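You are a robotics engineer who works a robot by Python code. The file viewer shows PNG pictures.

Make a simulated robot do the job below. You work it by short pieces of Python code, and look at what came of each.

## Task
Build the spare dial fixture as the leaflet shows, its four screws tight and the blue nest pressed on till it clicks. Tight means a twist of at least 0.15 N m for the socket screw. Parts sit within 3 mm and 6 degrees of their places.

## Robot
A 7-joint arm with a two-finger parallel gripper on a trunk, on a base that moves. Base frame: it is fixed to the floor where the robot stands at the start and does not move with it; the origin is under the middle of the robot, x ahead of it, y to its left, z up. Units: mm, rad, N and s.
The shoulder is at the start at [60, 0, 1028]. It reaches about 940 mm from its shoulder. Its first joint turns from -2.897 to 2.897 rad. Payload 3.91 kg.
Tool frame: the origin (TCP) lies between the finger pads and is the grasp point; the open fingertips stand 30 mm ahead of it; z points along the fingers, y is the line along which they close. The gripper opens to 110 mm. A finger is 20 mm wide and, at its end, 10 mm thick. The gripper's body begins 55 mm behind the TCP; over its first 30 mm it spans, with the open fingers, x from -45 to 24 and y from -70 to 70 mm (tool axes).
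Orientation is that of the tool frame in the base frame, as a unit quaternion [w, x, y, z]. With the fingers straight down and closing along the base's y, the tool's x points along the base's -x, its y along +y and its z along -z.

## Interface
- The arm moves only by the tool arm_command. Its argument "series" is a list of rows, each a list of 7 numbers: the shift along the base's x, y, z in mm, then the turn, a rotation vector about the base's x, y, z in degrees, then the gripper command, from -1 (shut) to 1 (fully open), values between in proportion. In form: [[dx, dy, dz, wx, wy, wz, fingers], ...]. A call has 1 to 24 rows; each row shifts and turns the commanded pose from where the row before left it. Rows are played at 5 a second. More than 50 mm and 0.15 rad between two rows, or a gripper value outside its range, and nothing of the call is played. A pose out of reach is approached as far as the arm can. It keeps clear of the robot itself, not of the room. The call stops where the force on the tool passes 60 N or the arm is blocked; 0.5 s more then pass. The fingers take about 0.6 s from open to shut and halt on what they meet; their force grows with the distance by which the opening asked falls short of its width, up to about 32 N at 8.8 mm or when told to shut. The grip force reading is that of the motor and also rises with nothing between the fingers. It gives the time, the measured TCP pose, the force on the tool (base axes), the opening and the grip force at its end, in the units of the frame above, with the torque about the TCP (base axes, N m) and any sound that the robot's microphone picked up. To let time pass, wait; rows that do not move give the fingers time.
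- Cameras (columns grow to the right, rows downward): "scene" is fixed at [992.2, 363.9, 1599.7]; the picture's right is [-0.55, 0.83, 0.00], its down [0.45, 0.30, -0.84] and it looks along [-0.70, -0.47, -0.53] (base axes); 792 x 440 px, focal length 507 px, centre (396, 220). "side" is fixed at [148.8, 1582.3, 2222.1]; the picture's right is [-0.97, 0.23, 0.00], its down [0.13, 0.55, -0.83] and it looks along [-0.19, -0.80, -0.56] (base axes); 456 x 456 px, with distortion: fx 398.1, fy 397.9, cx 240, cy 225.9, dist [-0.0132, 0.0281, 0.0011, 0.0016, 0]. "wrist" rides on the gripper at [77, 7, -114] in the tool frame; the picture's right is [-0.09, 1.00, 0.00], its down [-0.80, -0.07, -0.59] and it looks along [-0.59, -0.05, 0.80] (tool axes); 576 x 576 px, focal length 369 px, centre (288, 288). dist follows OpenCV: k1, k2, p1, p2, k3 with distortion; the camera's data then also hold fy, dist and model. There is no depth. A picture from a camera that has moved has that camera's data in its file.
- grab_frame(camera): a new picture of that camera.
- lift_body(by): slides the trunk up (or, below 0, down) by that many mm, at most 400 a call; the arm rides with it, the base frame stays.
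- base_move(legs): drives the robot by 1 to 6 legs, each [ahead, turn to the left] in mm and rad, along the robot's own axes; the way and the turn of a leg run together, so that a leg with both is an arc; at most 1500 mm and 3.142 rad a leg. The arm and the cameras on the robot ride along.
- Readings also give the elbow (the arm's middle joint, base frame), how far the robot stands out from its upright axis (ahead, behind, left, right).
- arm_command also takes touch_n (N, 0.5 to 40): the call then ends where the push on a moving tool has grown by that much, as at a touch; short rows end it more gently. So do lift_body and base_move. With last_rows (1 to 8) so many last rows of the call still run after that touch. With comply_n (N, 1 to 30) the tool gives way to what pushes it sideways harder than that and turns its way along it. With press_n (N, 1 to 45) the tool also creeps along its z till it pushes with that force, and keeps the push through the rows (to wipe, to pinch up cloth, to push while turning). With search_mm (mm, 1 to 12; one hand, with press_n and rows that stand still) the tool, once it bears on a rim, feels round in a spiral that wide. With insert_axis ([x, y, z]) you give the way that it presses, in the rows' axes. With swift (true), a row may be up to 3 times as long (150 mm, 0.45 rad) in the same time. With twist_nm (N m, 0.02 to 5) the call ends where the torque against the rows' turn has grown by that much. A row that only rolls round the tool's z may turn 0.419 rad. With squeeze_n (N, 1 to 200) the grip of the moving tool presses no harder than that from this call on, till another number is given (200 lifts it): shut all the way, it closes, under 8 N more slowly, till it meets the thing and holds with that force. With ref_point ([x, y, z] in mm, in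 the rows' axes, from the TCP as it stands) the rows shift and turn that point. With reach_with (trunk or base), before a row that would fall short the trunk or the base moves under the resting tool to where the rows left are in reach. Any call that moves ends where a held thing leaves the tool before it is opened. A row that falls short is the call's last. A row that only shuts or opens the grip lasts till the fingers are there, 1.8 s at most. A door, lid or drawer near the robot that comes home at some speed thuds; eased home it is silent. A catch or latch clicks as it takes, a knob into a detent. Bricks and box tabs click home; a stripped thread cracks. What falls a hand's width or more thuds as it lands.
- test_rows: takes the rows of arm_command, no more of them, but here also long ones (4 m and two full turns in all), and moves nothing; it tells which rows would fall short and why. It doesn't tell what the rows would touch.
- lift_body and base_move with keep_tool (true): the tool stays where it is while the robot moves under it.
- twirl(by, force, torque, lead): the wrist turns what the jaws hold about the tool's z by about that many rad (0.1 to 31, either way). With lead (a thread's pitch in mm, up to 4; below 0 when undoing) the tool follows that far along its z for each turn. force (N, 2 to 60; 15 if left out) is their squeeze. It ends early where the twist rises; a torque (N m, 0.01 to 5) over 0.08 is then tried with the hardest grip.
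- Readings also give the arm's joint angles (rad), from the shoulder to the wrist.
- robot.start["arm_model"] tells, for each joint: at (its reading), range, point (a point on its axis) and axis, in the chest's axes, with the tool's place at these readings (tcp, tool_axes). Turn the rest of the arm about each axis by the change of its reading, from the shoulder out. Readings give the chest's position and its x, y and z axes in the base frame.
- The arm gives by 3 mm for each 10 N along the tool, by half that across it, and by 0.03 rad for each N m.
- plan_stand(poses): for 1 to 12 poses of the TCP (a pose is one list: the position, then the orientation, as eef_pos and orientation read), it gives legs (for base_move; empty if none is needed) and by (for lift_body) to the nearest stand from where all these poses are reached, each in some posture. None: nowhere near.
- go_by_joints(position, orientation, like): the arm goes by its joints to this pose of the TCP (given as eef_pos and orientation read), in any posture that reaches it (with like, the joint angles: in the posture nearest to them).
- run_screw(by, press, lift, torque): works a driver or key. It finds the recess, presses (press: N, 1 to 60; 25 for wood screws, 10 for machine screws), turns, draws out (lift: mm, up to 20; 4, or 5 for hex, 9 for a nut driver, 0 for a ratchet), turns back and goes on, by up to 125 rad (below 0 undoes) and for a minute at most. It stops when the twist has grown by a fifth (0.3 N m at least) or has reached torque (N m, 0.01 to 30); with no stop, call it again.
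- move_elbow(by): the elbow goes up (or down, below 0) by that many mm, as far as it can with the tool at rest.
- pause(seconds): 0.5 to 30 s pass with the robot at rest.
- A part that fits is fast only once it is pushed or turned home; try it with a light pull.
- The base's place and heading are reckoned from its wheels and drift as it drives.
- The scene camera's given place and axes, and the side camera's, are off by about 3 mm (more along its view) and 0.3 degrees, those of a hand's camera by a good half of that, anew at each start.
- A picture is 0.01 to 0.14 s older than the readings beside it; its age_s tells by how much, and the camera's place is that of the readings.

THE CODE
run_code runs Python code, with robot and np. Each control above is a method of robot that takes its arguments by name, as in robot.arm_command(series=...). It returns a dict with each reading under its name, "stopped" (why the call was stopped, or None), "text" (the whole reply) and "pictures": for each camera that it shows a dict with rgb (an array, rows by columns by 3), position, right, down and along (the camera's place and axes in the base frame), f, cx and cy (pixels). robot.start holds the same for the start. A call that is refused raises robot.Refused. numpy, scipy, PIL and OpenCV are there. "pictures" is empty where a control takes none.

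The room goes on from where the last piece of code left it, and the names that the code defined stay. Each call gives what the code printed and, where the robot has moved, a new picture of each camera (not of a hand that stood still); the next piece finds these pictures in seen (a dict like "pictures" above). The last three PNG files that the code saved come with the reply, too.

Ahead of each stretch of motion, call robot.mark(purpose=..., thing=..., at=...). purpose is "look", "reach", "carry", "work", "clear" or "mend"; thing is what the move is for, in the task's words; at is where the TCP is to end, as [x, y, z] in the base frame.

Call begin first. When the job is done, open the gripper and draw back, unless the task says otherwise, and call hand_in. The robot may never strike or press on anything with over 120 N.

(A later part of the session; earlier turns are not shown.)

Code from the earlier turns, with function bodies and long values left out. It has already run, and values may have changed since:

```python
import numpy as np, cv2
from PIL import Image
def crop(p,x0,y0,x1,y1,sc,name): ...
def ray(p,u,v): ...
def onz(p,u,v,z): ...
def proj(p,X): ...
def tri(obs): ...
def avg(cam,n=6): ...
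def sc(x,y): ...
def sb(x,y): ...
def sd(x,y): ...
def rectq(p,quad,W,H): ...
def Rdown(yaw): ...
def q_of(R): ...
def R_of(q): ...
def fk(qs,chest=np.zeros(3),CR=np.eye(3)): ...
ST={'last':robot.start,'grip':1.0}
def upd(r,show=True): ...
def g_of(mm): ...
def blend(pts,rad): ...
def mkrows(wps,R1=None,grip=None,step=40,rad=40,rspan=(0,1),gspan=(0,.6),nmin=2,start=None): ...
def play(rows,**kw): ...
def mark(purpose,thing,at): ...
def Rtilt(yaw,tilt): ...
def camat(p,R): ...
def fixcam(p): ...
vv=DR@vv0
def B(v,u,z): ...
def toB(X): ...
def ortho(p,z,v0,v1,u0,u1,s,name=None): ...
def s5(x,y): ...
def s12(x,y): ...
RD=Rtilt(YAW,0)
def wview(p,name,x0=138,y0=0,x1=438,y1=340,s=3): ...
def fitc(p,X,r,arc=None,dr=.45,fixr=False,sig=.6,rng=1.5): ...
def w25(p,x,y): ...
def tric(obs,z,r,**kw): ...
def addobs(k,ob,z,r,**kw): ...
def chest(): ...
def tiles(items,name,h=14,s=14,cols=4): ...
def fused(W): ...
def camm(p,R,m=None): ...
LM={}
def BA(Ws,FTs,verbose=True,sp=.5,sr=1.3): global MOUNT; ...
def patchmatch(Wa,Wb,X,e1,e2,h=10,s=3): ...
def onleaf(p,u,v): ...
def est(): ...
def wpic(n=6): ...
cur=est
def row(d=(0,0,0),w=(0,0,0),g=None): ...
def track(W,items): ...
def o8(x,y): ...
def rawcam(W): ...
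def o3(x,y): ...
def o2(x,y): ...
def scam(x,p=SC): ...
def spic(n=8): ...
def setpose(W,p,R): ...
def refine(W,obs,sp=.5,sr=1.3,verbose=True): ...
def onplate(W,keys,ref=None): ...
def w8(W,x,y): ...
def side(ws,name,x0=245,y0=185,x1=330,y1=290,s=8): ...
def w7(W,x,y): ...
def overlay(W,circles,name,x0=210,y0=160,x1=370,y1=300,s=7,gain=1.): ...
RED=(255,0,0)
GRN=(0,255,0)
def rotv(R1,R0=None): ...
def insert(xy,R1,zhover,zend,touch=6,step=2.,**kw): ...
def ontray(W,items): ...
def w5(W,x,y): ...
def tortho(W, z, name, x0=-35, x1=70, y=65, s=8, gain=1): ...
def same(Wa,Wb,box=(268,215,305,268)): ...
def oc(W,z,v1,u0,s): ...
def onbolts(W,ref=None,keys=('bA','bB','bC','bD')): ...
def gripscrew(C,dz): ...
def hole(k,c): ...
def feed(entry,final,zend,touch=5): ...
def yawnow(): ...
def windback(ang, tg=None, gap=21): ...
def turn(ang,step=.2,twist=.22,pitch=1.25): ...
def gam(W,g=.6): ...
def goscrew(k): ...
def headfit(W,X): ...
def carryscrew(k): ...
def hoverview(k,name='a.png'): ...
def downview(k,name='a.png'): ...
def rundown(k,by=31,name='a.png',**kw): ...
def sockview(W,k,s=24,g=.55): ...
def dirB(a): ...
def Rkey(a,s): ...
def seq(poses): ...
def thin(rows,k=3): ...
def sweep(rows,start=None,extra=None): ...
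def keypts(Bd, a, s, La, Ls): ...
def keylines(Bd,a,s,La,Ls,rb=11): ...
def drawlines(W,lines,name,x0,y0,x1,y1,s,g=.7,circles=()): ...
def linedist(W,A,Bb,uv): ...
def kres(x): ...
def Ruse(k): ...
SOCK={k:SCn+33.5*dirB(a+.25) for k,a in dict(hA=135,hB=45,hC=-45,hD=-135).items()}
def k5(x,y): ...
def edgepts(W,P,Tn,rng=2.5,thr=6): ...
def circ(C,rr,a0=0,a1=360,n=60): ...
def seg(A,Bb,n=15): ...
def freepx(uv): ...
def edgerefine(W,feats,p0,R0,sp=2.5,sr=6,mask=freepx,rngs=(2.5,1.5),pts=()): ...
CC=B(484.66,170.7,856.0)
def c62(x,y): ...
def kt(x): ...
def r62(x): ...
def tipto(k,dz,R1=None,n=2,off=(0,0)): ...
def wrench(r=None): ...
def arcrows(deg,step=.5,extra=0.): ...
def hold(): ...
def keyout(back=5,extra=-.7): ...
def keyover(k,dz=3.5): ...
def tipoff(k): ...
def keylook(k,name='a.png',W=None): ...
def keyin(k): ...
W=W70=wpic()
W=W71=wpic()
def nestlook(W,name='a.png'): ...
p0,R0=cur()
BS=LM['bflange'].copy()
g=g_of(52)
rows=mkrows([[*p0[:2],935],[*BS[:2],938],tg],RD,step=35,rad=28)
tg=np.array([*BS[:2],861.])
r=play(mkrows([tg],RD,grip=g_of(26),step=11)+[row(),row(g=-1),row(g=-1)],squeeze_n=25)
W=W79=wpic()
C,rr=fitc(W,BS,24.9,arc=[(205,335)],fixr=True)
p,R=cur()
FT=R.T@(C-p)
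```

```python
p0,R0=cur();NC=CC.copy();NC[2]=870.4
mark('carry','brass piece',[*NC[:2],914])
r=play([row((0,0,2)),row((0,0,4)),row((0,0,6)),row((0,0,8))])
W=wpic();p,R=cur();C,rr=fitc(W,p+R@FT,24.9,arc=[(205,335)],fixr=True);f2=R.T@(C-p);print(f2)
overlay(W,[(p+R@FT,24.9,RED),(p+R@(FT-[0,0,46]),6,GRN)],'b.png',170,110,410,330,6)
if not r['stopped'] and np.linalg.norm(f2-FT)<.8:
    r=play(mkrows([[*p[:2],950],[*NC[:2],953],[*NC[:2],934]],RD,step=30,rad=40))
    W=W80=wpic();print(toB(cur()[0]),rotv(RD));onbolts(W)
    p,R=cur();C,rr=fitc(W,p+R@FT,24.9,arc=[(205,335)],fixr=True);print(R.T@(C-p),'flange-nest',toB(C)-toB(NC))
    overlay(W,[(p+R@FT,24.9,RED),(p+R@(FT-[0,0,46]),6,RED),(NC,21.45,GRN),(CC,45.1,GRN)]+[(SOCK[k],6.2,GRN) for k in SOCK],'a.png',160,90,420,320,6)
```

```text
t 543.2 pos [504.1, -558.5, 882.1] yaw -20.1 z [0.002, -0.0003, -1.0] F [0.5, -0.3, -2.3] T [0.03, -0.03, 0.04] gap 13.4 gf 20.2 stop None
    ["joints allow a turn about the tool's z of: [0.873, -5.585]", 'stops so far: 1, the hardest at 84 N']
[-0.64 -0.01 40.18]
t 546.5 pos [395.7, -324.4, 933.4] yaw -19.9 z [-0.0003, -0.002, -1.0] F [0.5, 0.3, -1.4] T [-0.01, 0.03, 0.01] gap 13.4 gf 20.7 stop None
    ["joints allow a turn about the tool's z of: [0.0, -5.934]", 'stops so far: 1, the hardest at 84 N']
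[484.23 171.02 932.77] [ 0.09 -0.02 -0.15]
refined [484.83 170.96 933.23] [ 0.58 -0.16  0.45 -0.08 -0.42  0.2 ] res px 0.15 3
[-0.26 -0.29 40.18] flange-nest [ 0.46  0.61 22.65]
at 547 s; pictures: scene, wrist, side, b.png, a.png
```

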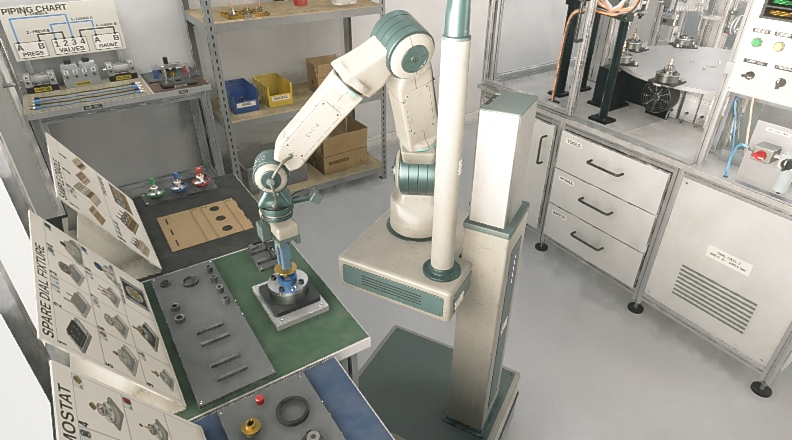

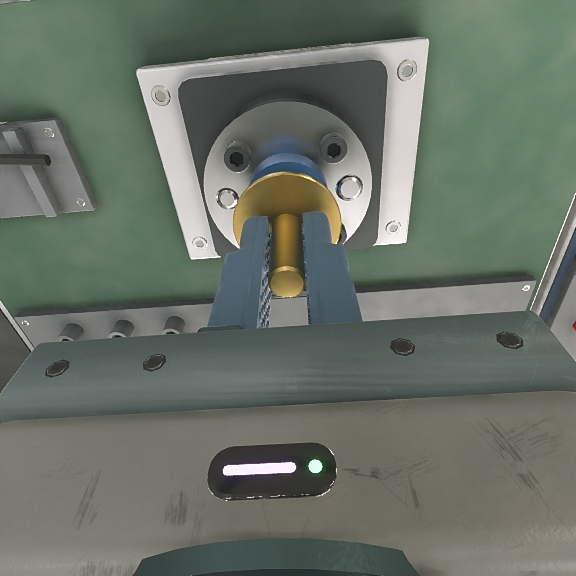

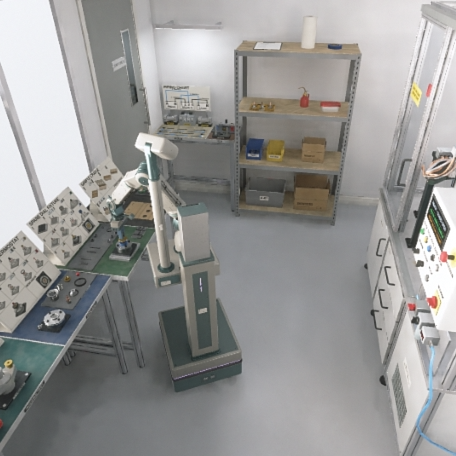

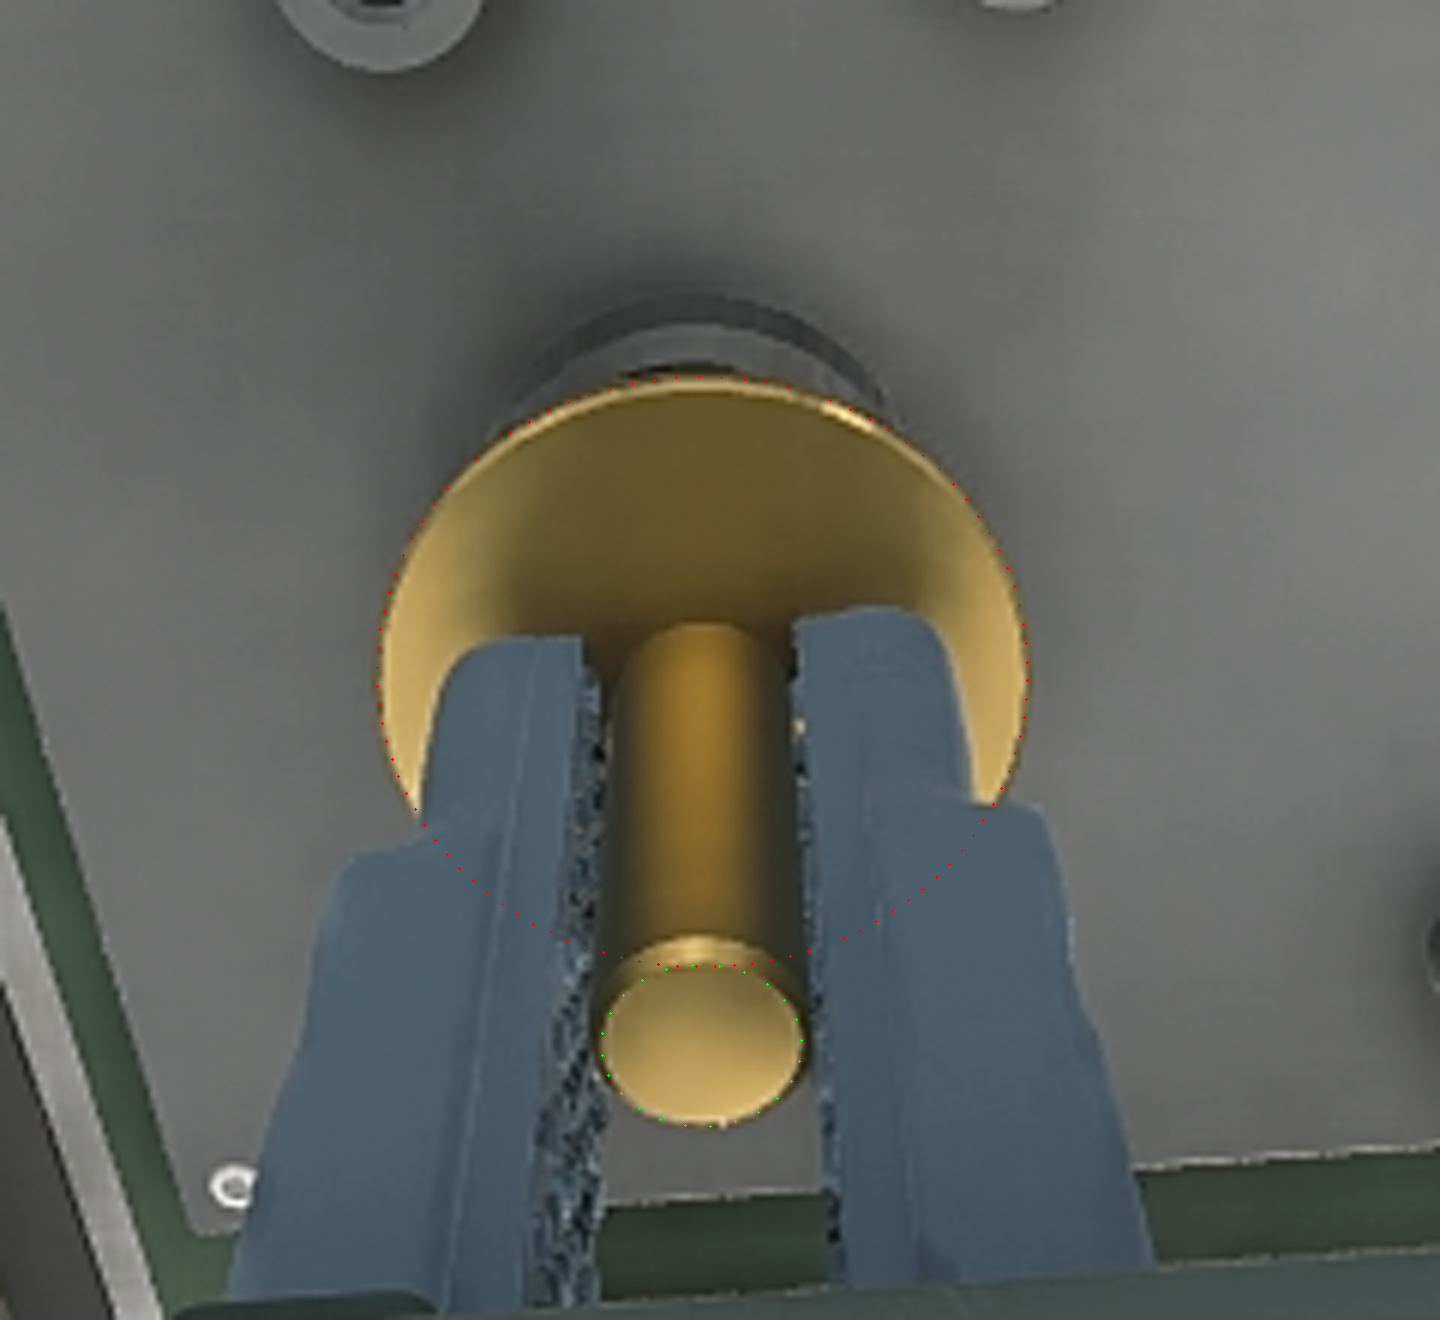

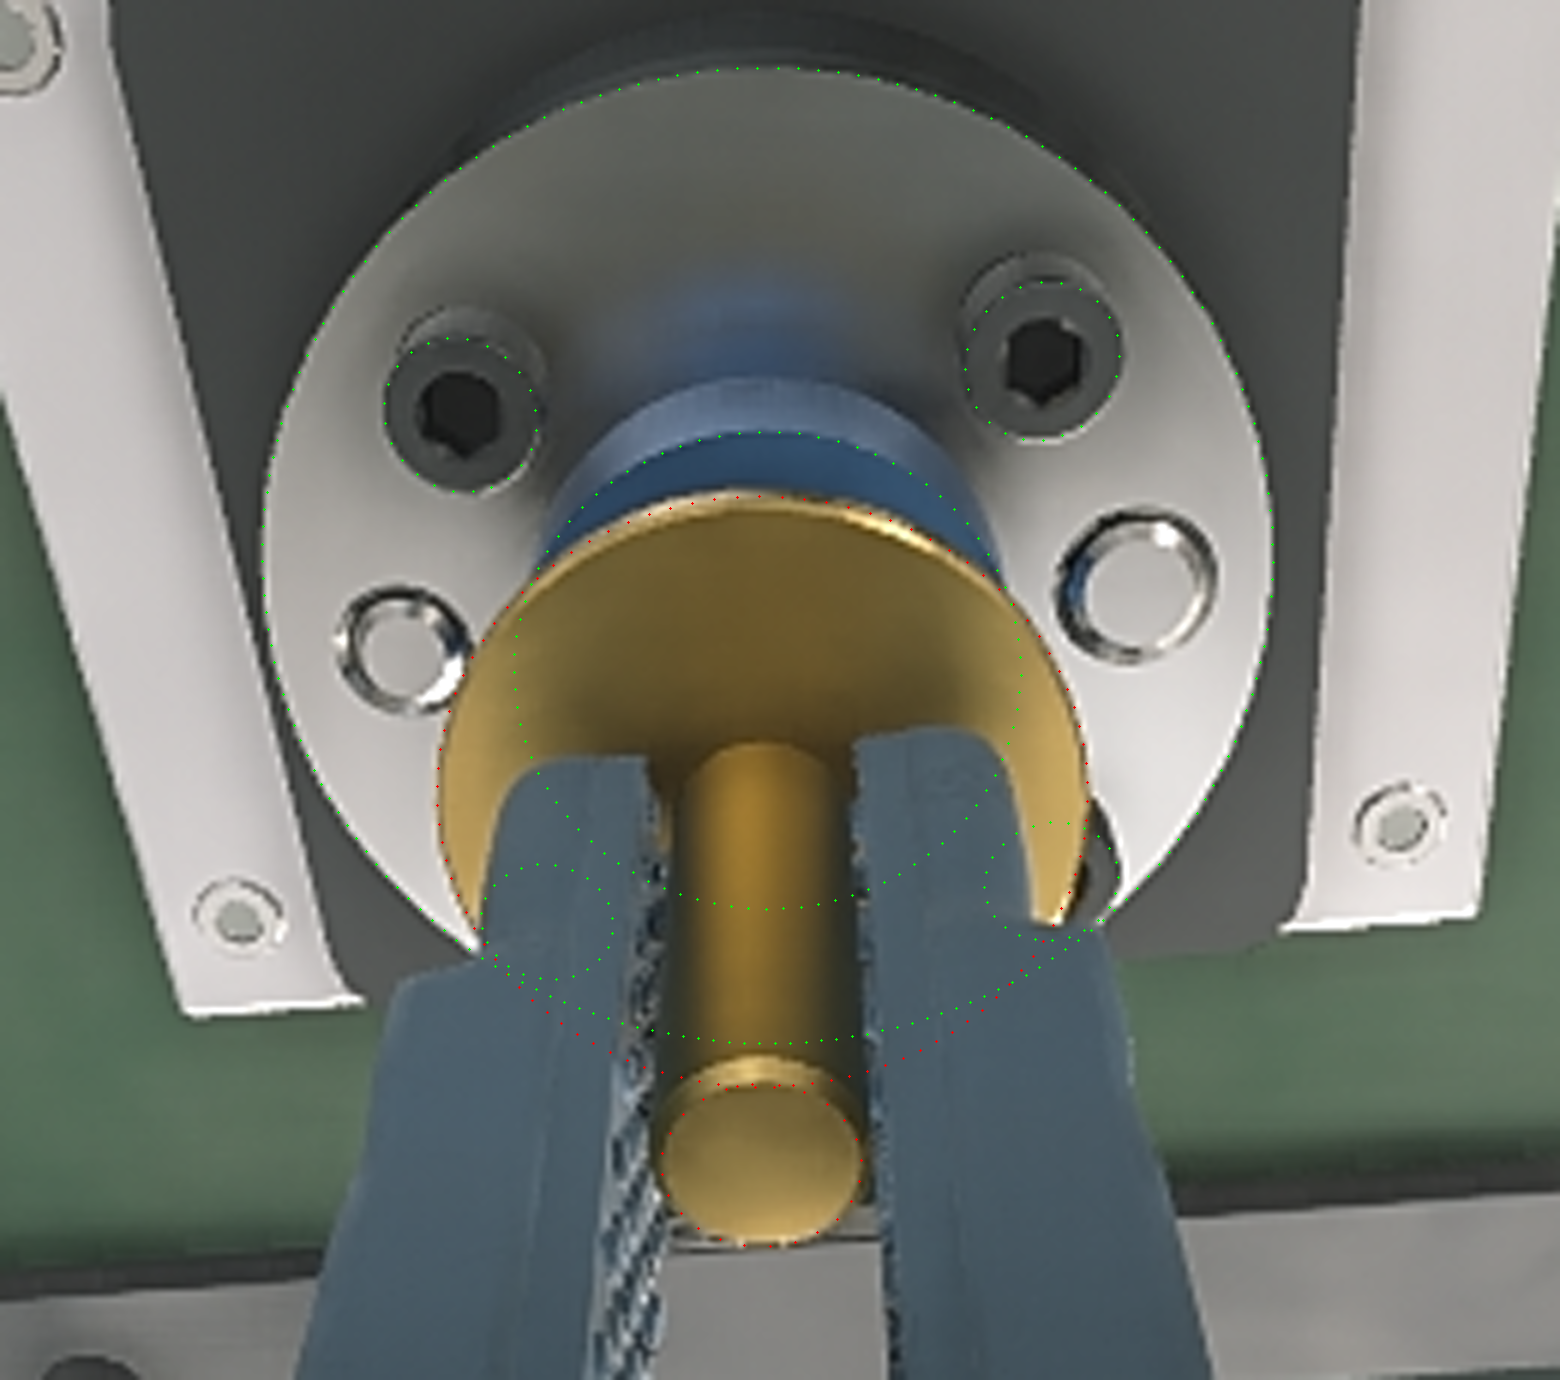

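```python
xy=NC-RD@np.array([FT[0],FT[1],0])
r=insert(xy,RD,928,911,touch=5,step=1.4)
W=W81=wpic();onbolts(W)
p,R=cur();print('flange-nest',toB(p+R@FT)-toB(NC))
overlay(W,[(p+R@FT,24.9,RED),(p+R@(FT-[0,0,46]),6,RED),(NC,21.45,GRN),(CC,45.1,GRN)]+[(SOCK[k],6.2,GRN) for k in SOCK],'a.png',160,90,420,320,6)
```

```text
t 549.6 pos [395.7, -324.4, 915.8] yaw -20.6 z [-0.0004, -0.002, -1.0] F [1.0, 0.4, -2.6] T [0.01, -0.01, -0.02] gap 13.4 gf 20.6 stop stopped in row 13: the force on the tool changed by as much as was asked; the commanded pose now lies on the row's line, as far along as the tool got
    ["joints allow a turn about the tool's z of: [0.0, -5.934]", 'stops so far: 1, the hardest at 84 N', "stopped in row 13: the force on the tool changed by as much as was asked; the commanded pose now lies on the row's line, as far along as the tool got"]
   B [483.58 171.5  915.52] Fvu [ 0.8 -0.7 -2.6]
refined [483.87 170.75 916.55] [ 0.33  0.45  0.84  0.03 -0.17  1.35] res px 0.23 4
flange-nest [-0.2   0.23  5.98]
at 550 s; pictures: scene, wrist, side, a.png
```

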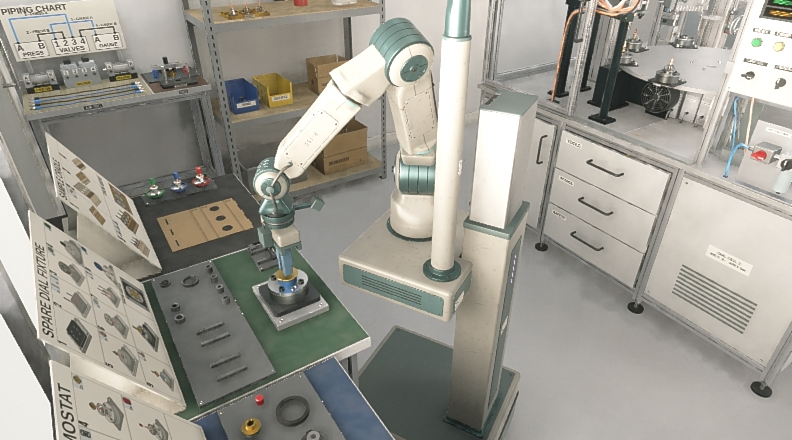

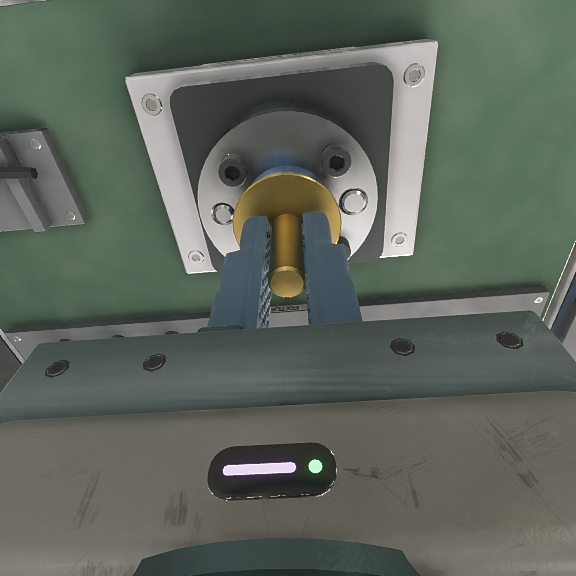

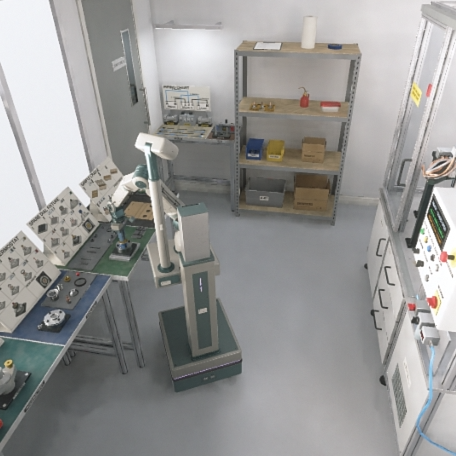

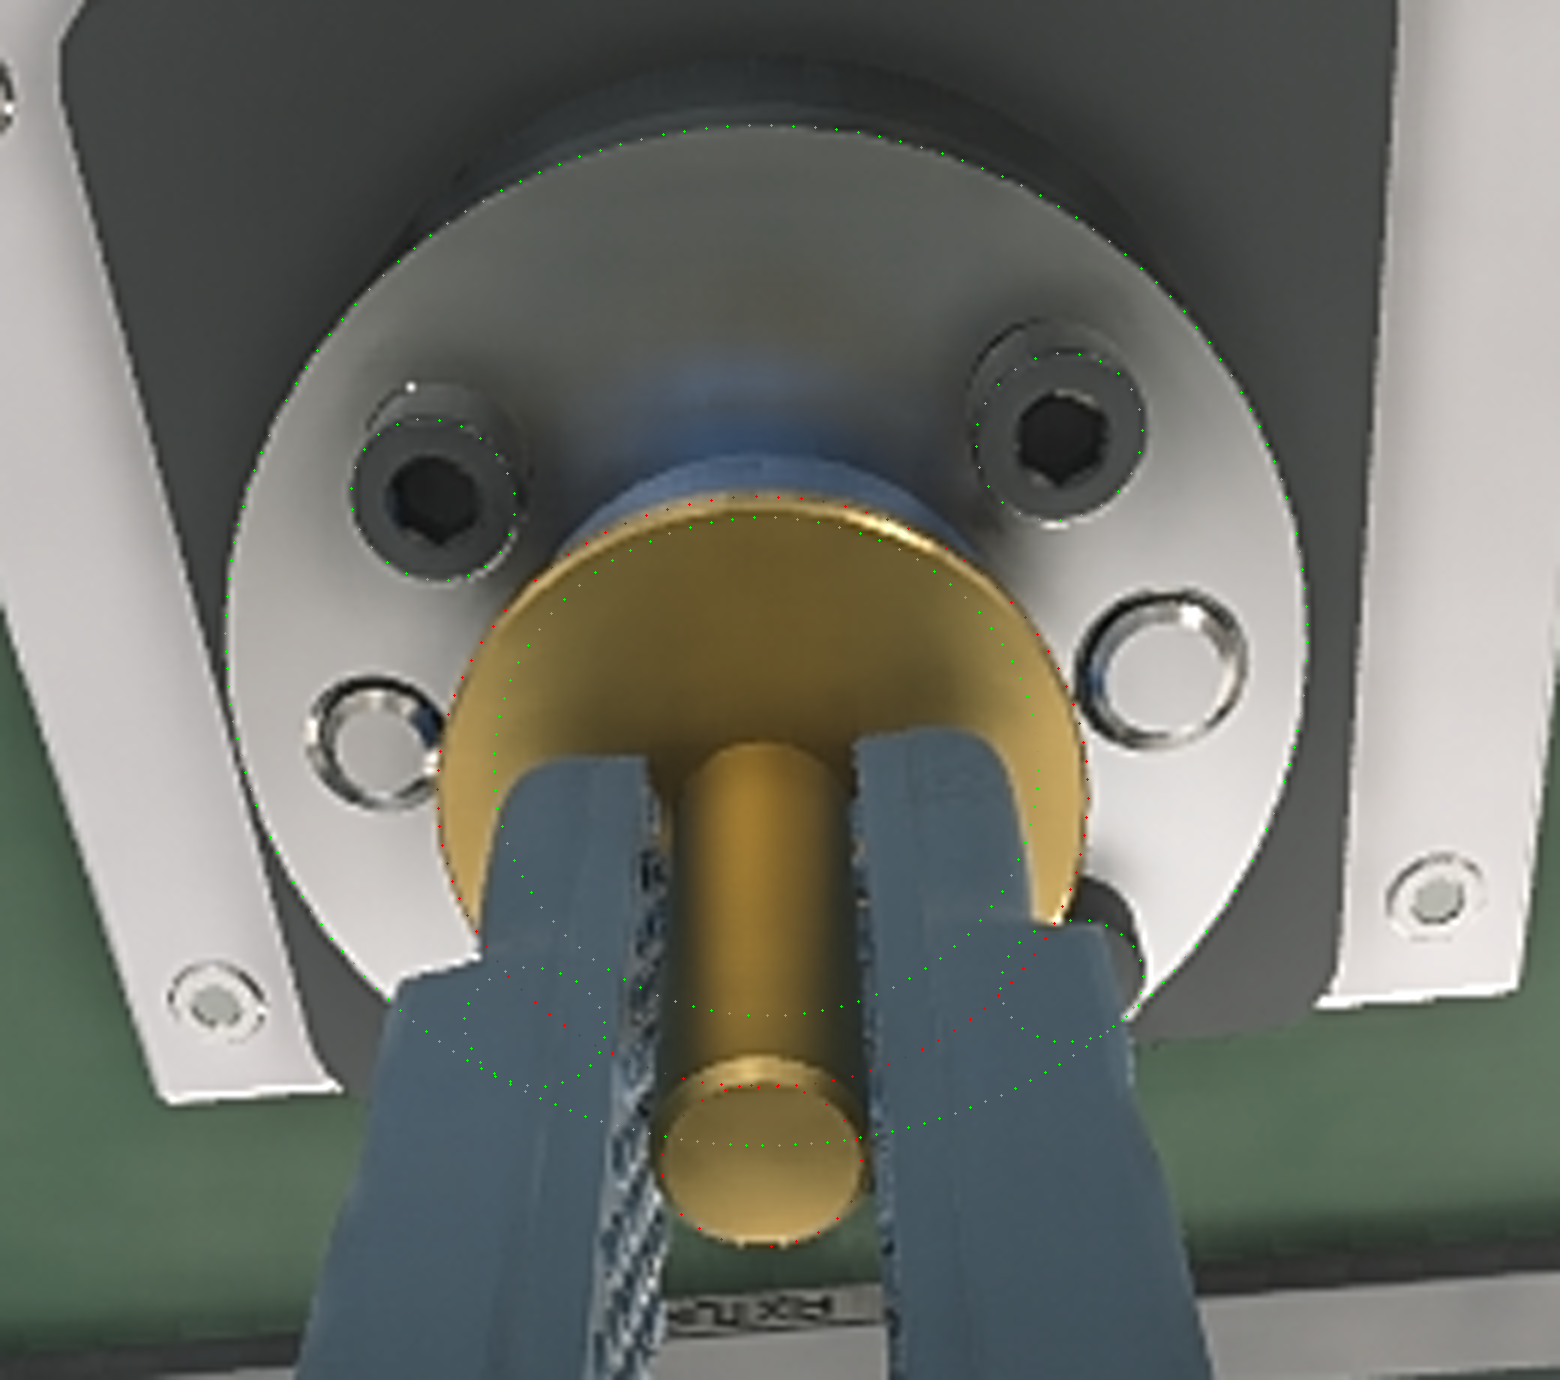

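```python
mark('work','brass piece',cur()[0]-[0,0,.5])
r=play([row((0,0,-.6))]*3+[row()]*3,touch_n=9)
print(r.get('mean force'))
W=W82=wpic();onbolts(W)
p,R=cur();print('flange-nest',toB(p+R@FT)-toB(NC))
```

```text
t 551.0 pos [395.9, -324.4, 915.5] yaw -20.5 z [-0.0004, -0.002, -1.0] F [-1.6, 0.4, 3.8] T [0.0, 0.03, 0.02] gap 13.4 gf 20.3 stop None
    ['mean force: [-1.01, -0.59, 3.03]', "joints allow a turn about the tool's z of: [0.0, -5.934]", 'stops so far: 1, the hardest at 84 N']
[-1.01, -0.59, 3.03]
refined [484.16 170.63 916.3 ] [ 0.14  0.23  0.69 -0.   -0.09  0.48] res px 0.19 4
flange-nest [0.09 0.09 5.72]
at 551 s; pictures: scene, wrist, side
```

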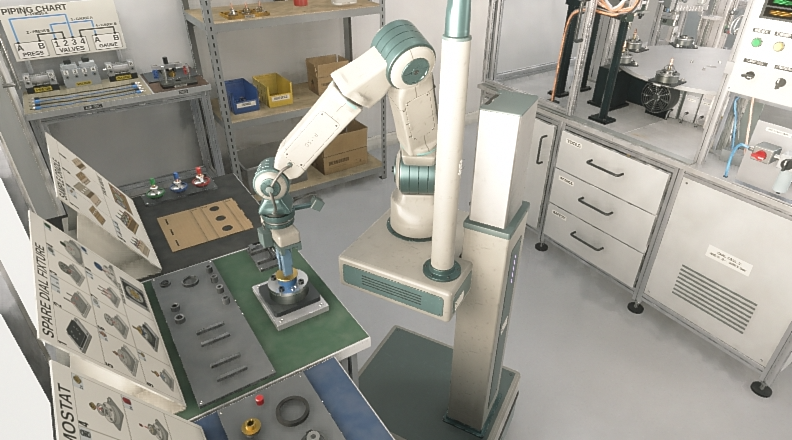

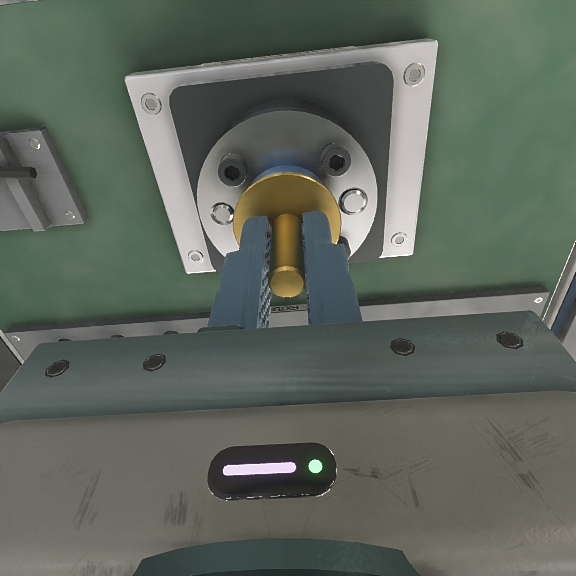

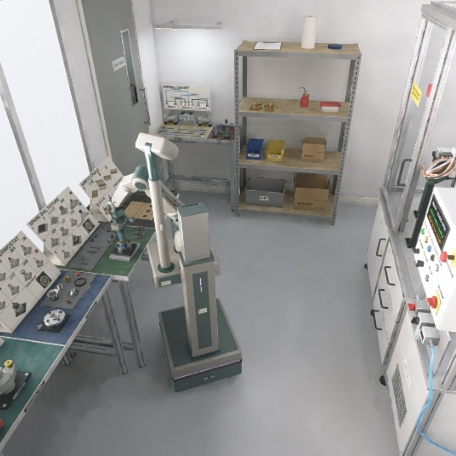

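```python
p0,R0=cur();tg=p0+[0,0,125]+15*vv
rows=mkrows([p0+[0,0,70],tg],RD,step=30,rad=20)
t=robot.test_rows(series=rows)['text'];print(t)
if 'every row' in t:
    mark('clear','brass piece',tg)
    r=play([row((0,0,.8),g=g_of(34))],squeeze_n=200)
    r=play(mkrows([p0+[0,0,70],tg],RD,grip=1.,gspan=(.1,.8),step=30,rad=20))
W=W83=wpic();onbolts(W)
FL=np.array([*NC[:2],876.1]);C,rr=fitc(W,FL,24.9);C2,r2=fitc(W,FL+[0,0,46],6.)
print('flange',toB(C)-toB(CC),rr,'top',toB(C2)-toB(CC),r2)
overlay(W,[(FL,24.9,RED),(FL+[0,0,46],6,RED),(CC,45.1,GRN)]+[(SOCK[k],6.2,GRN) for k in SOCK],'a.png',160,10,420,240,6)
S=spic()
Image.fromarray(cv2.resize(np.ascontiguousarray(S['rgb'][225:345,220:360]),None,fx=9,fy=9,interpolation=cv2.INTER_CUBIC)).save('b.png')
```

```text
every row is in reach
t 552.0 pos [395.5, -324.2, 916.3] yaw -20.5 z [-0.0004, -0.002, -1.0] F [0.3, 0.7, 0.6] T [0.02, 0.04, 0.0] gap 33.6 gf 0.0 stop None
    ["joints allow a turn about the tool's z of: [0.0, -5.934]", 'stops so far: 1, the hardest at 84 N']
t 554.2 pos [410.1, -329.3, 1041.1] yaw -20.0 z [0.0039, -0.0007, -1.0] F [0.7, -0.1, -0.1] T [0.01, -0.02, -0.02] gap 110.0 gf 0.0 stop None
    ["joints allow a turn about the tool's z of: [0.0, -5.934]", 'stops so far: 1, the hardest at 84 N']
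refined [ 499.13  170.51 1041.06] [ 0.28  0.19  0.05  0.3  -0.38  0.26] res px 0.17 3
flange [ 0.15 -0.16 20.1 ] 25.134149929661778 top [-0.86  0.13 66.1 ] 6.559150225680004
at 554 s; pictures: scene, wrist, side, a.png, b.png
```

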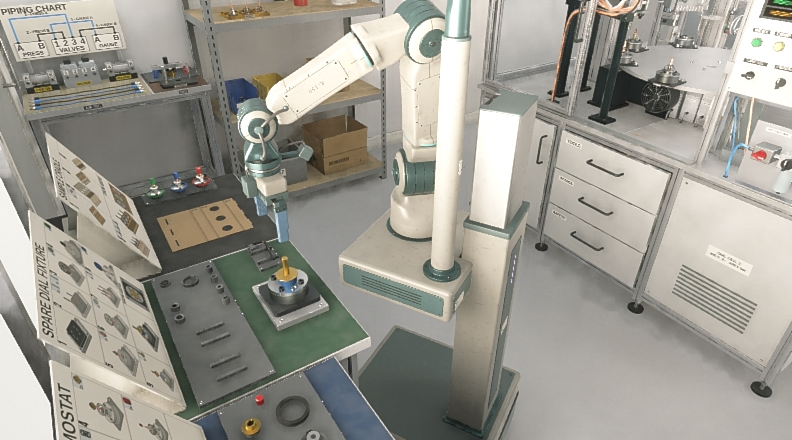

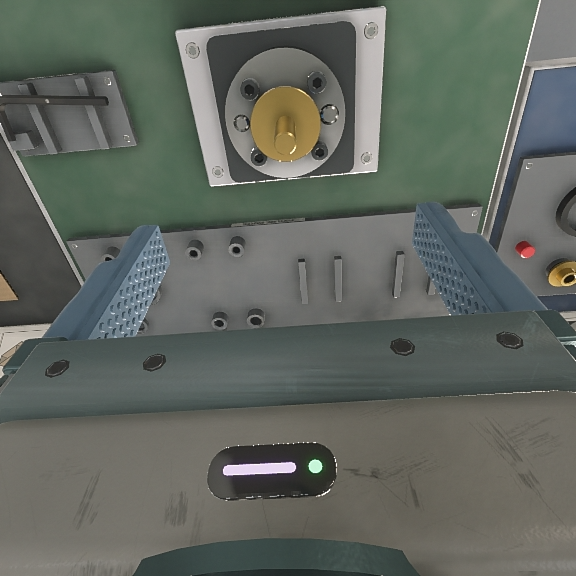

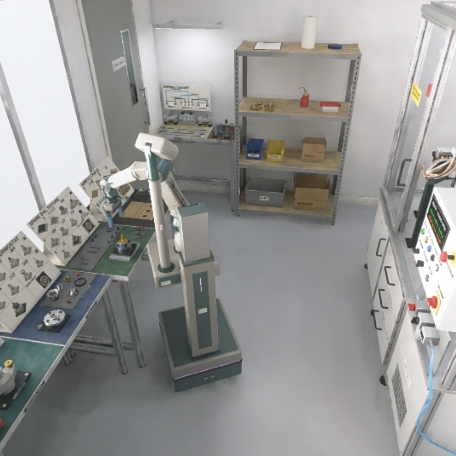

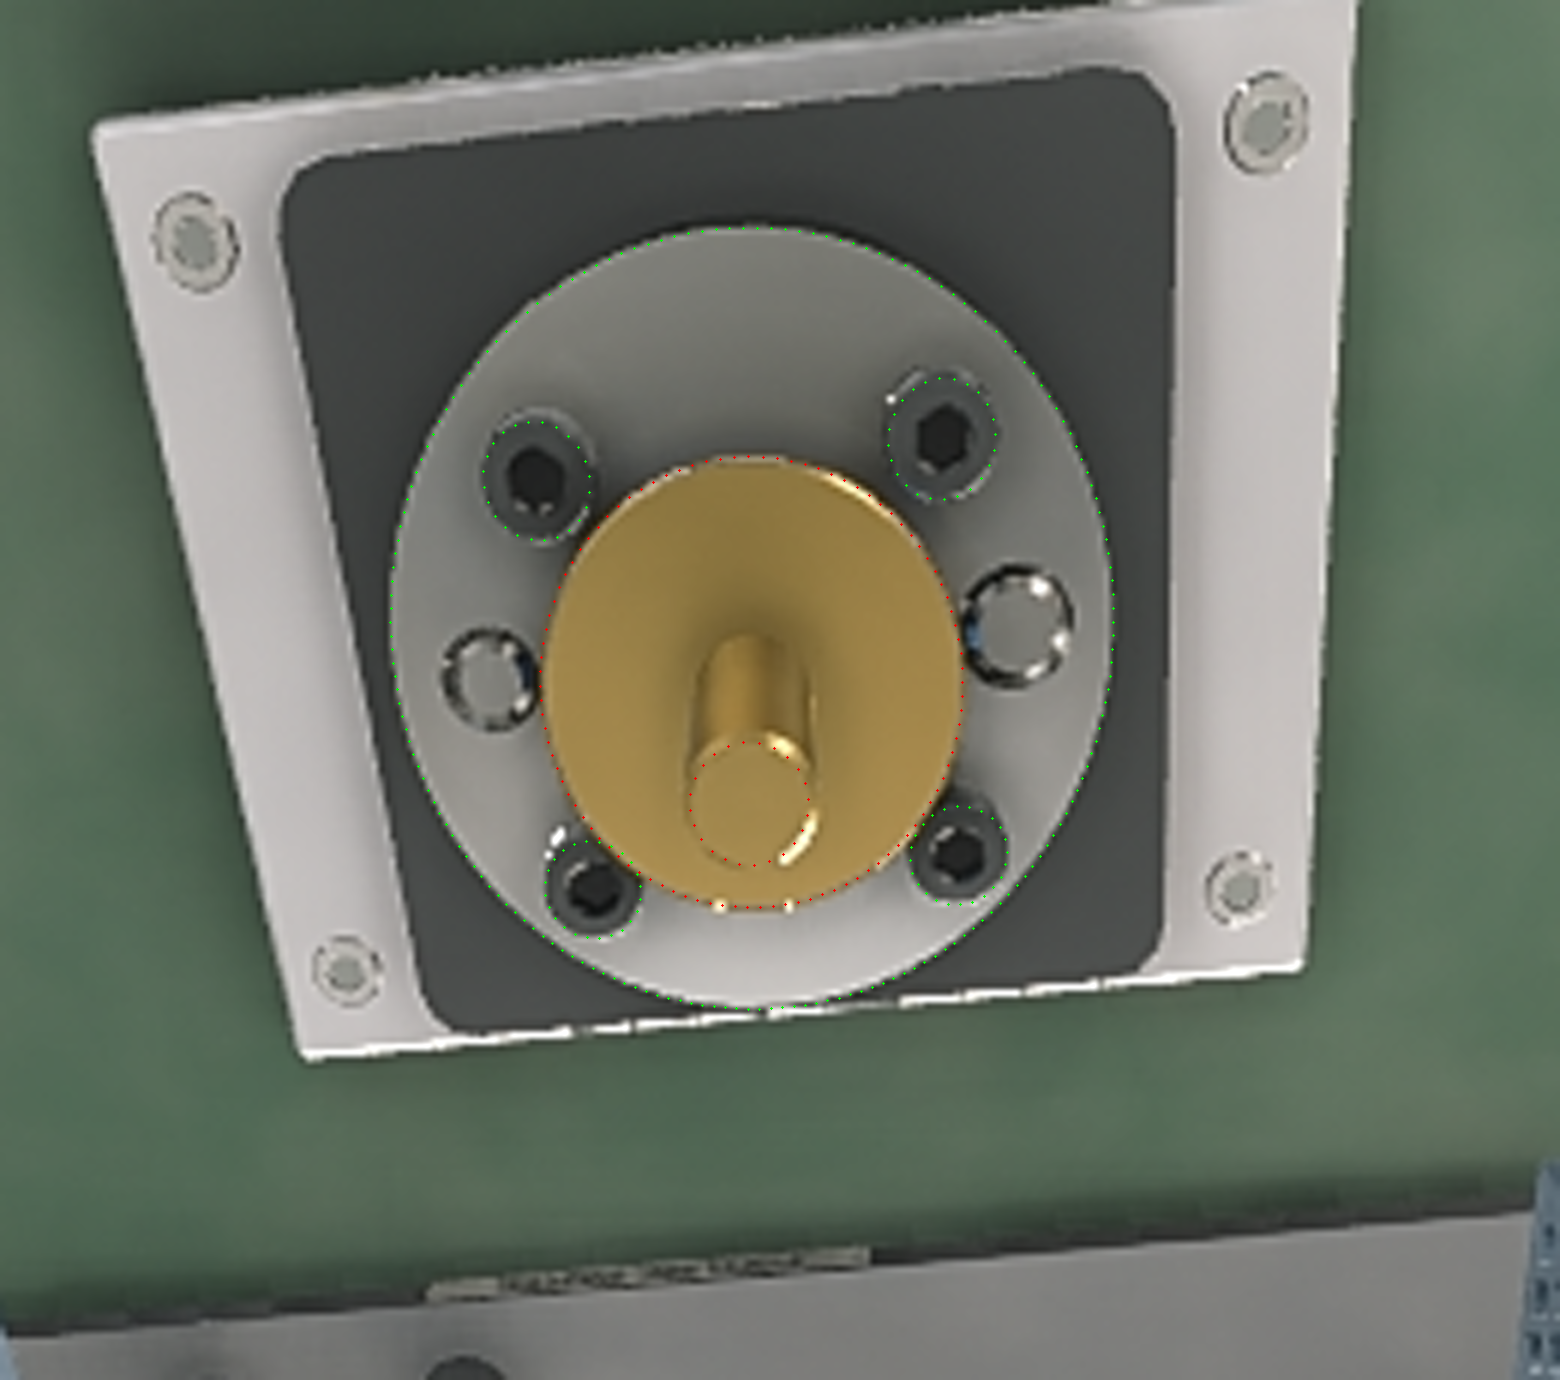

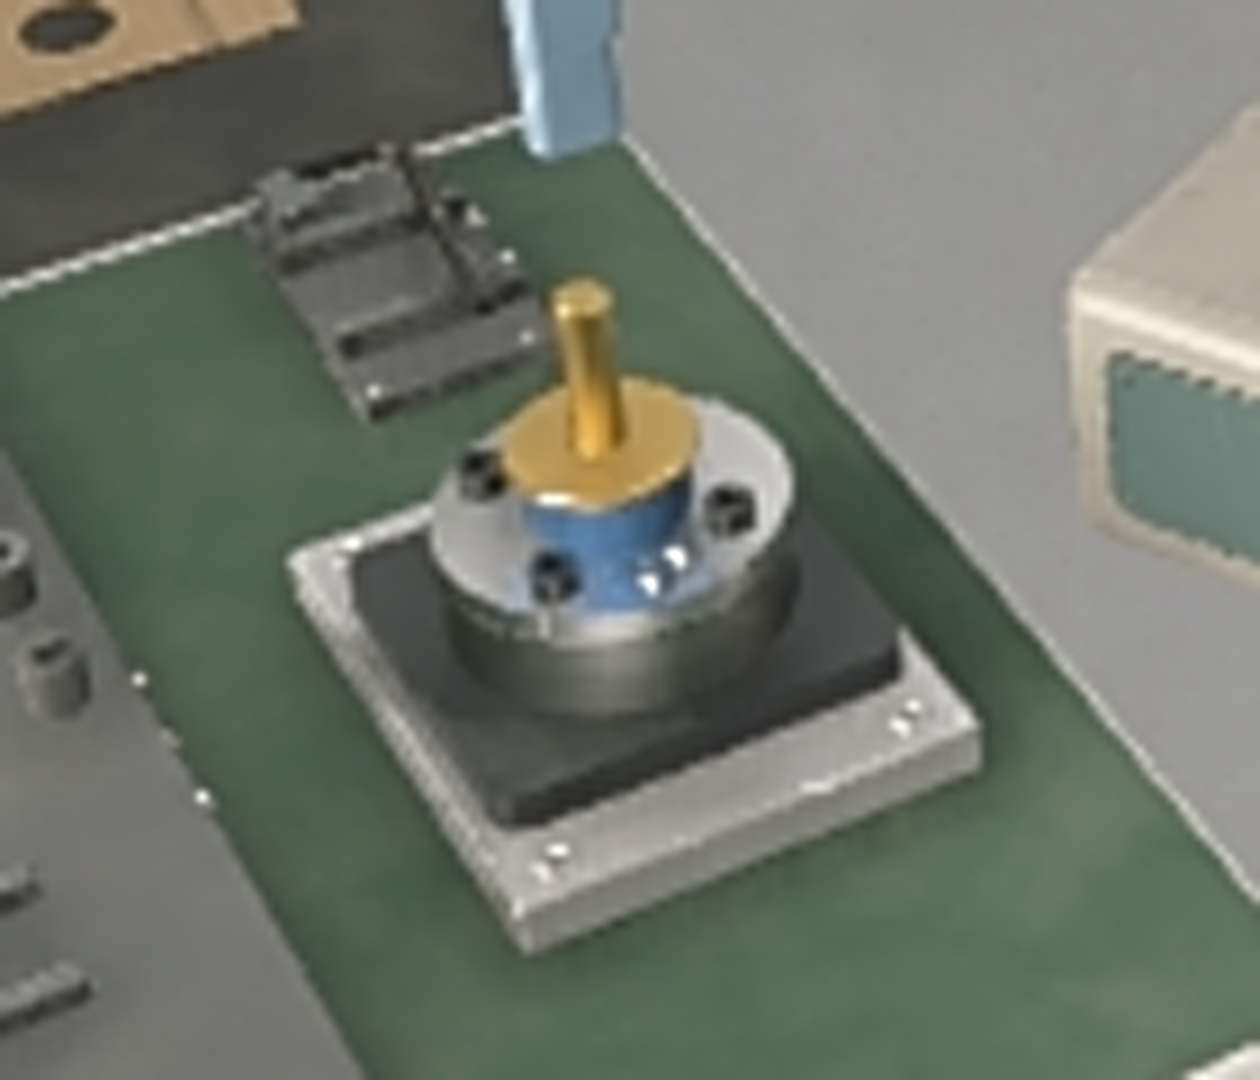

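```python
S0=robot.start['pictures']['scene']['rgb']
Image.fromarray(np.hstack([cv2.resize(np.ascontiguousarray(im[130:440,20:390]),None,fx=2.4,fy=2.4,interpolation=cv2.INTER_CUBIC) for im in(S0,S['rgb'])])).save('a.png')
src=np.float32([[42,340],[28,208],[140,283],[188,412]]);dst=np.float32([[0,0],[1400,0],[1400,1000],[0,1000]])
Image.fromarray(cv2.warpPerspective(S['rgb'],cv2.getPerspectiveTransform(src,dst),(1400,1000),flags=cv2.INTER_CUBIC)).save('b.png')
```

```text
at 554 s; pictures: a.png, b.png
```

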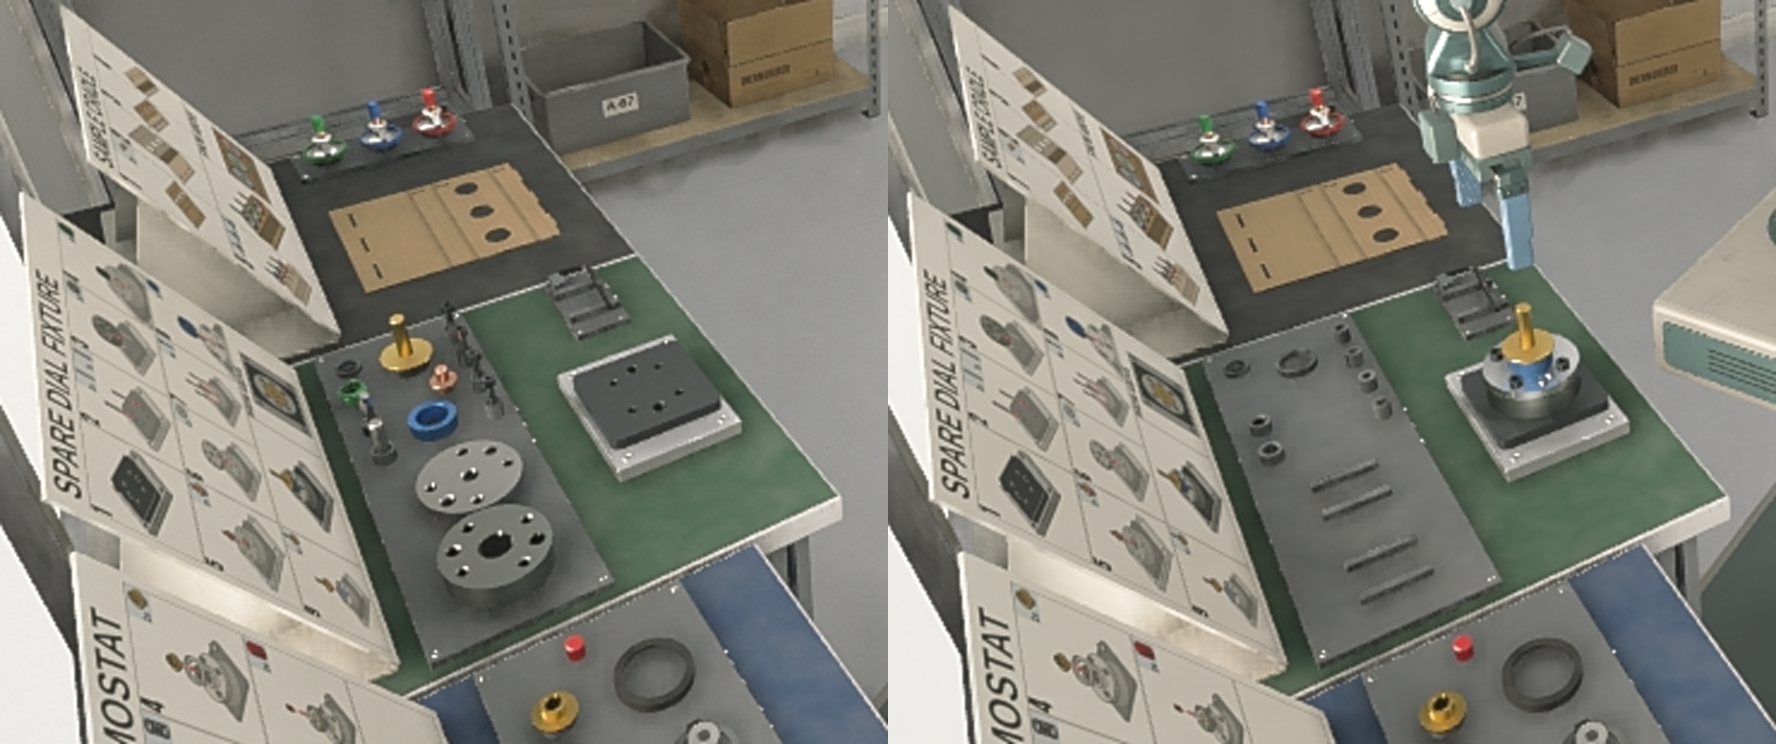

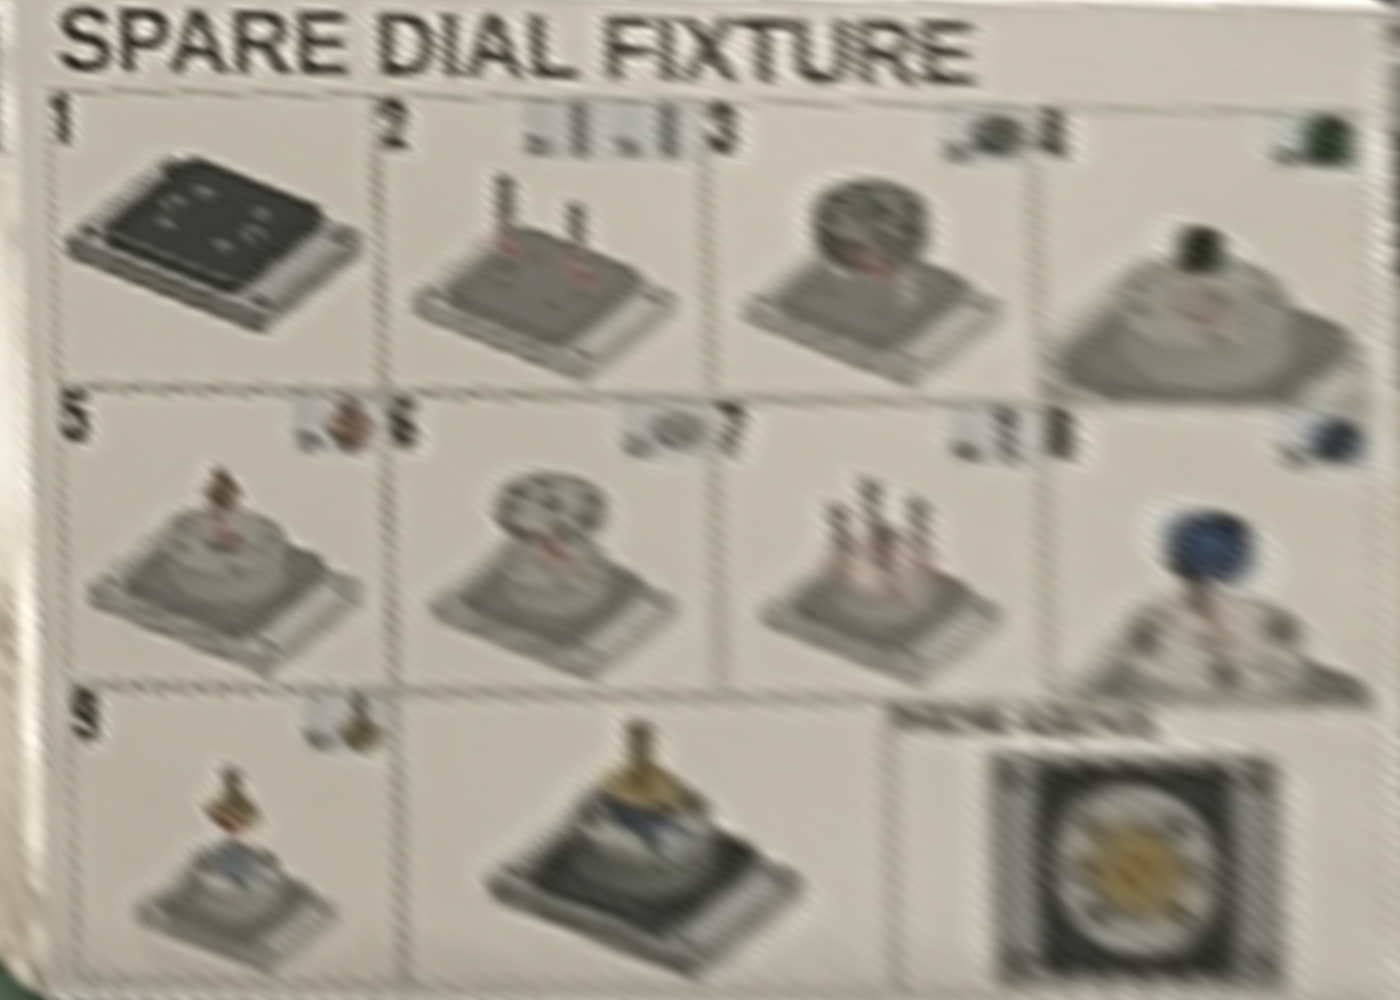

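Request:
hand_in()

```text
Handed in.
```

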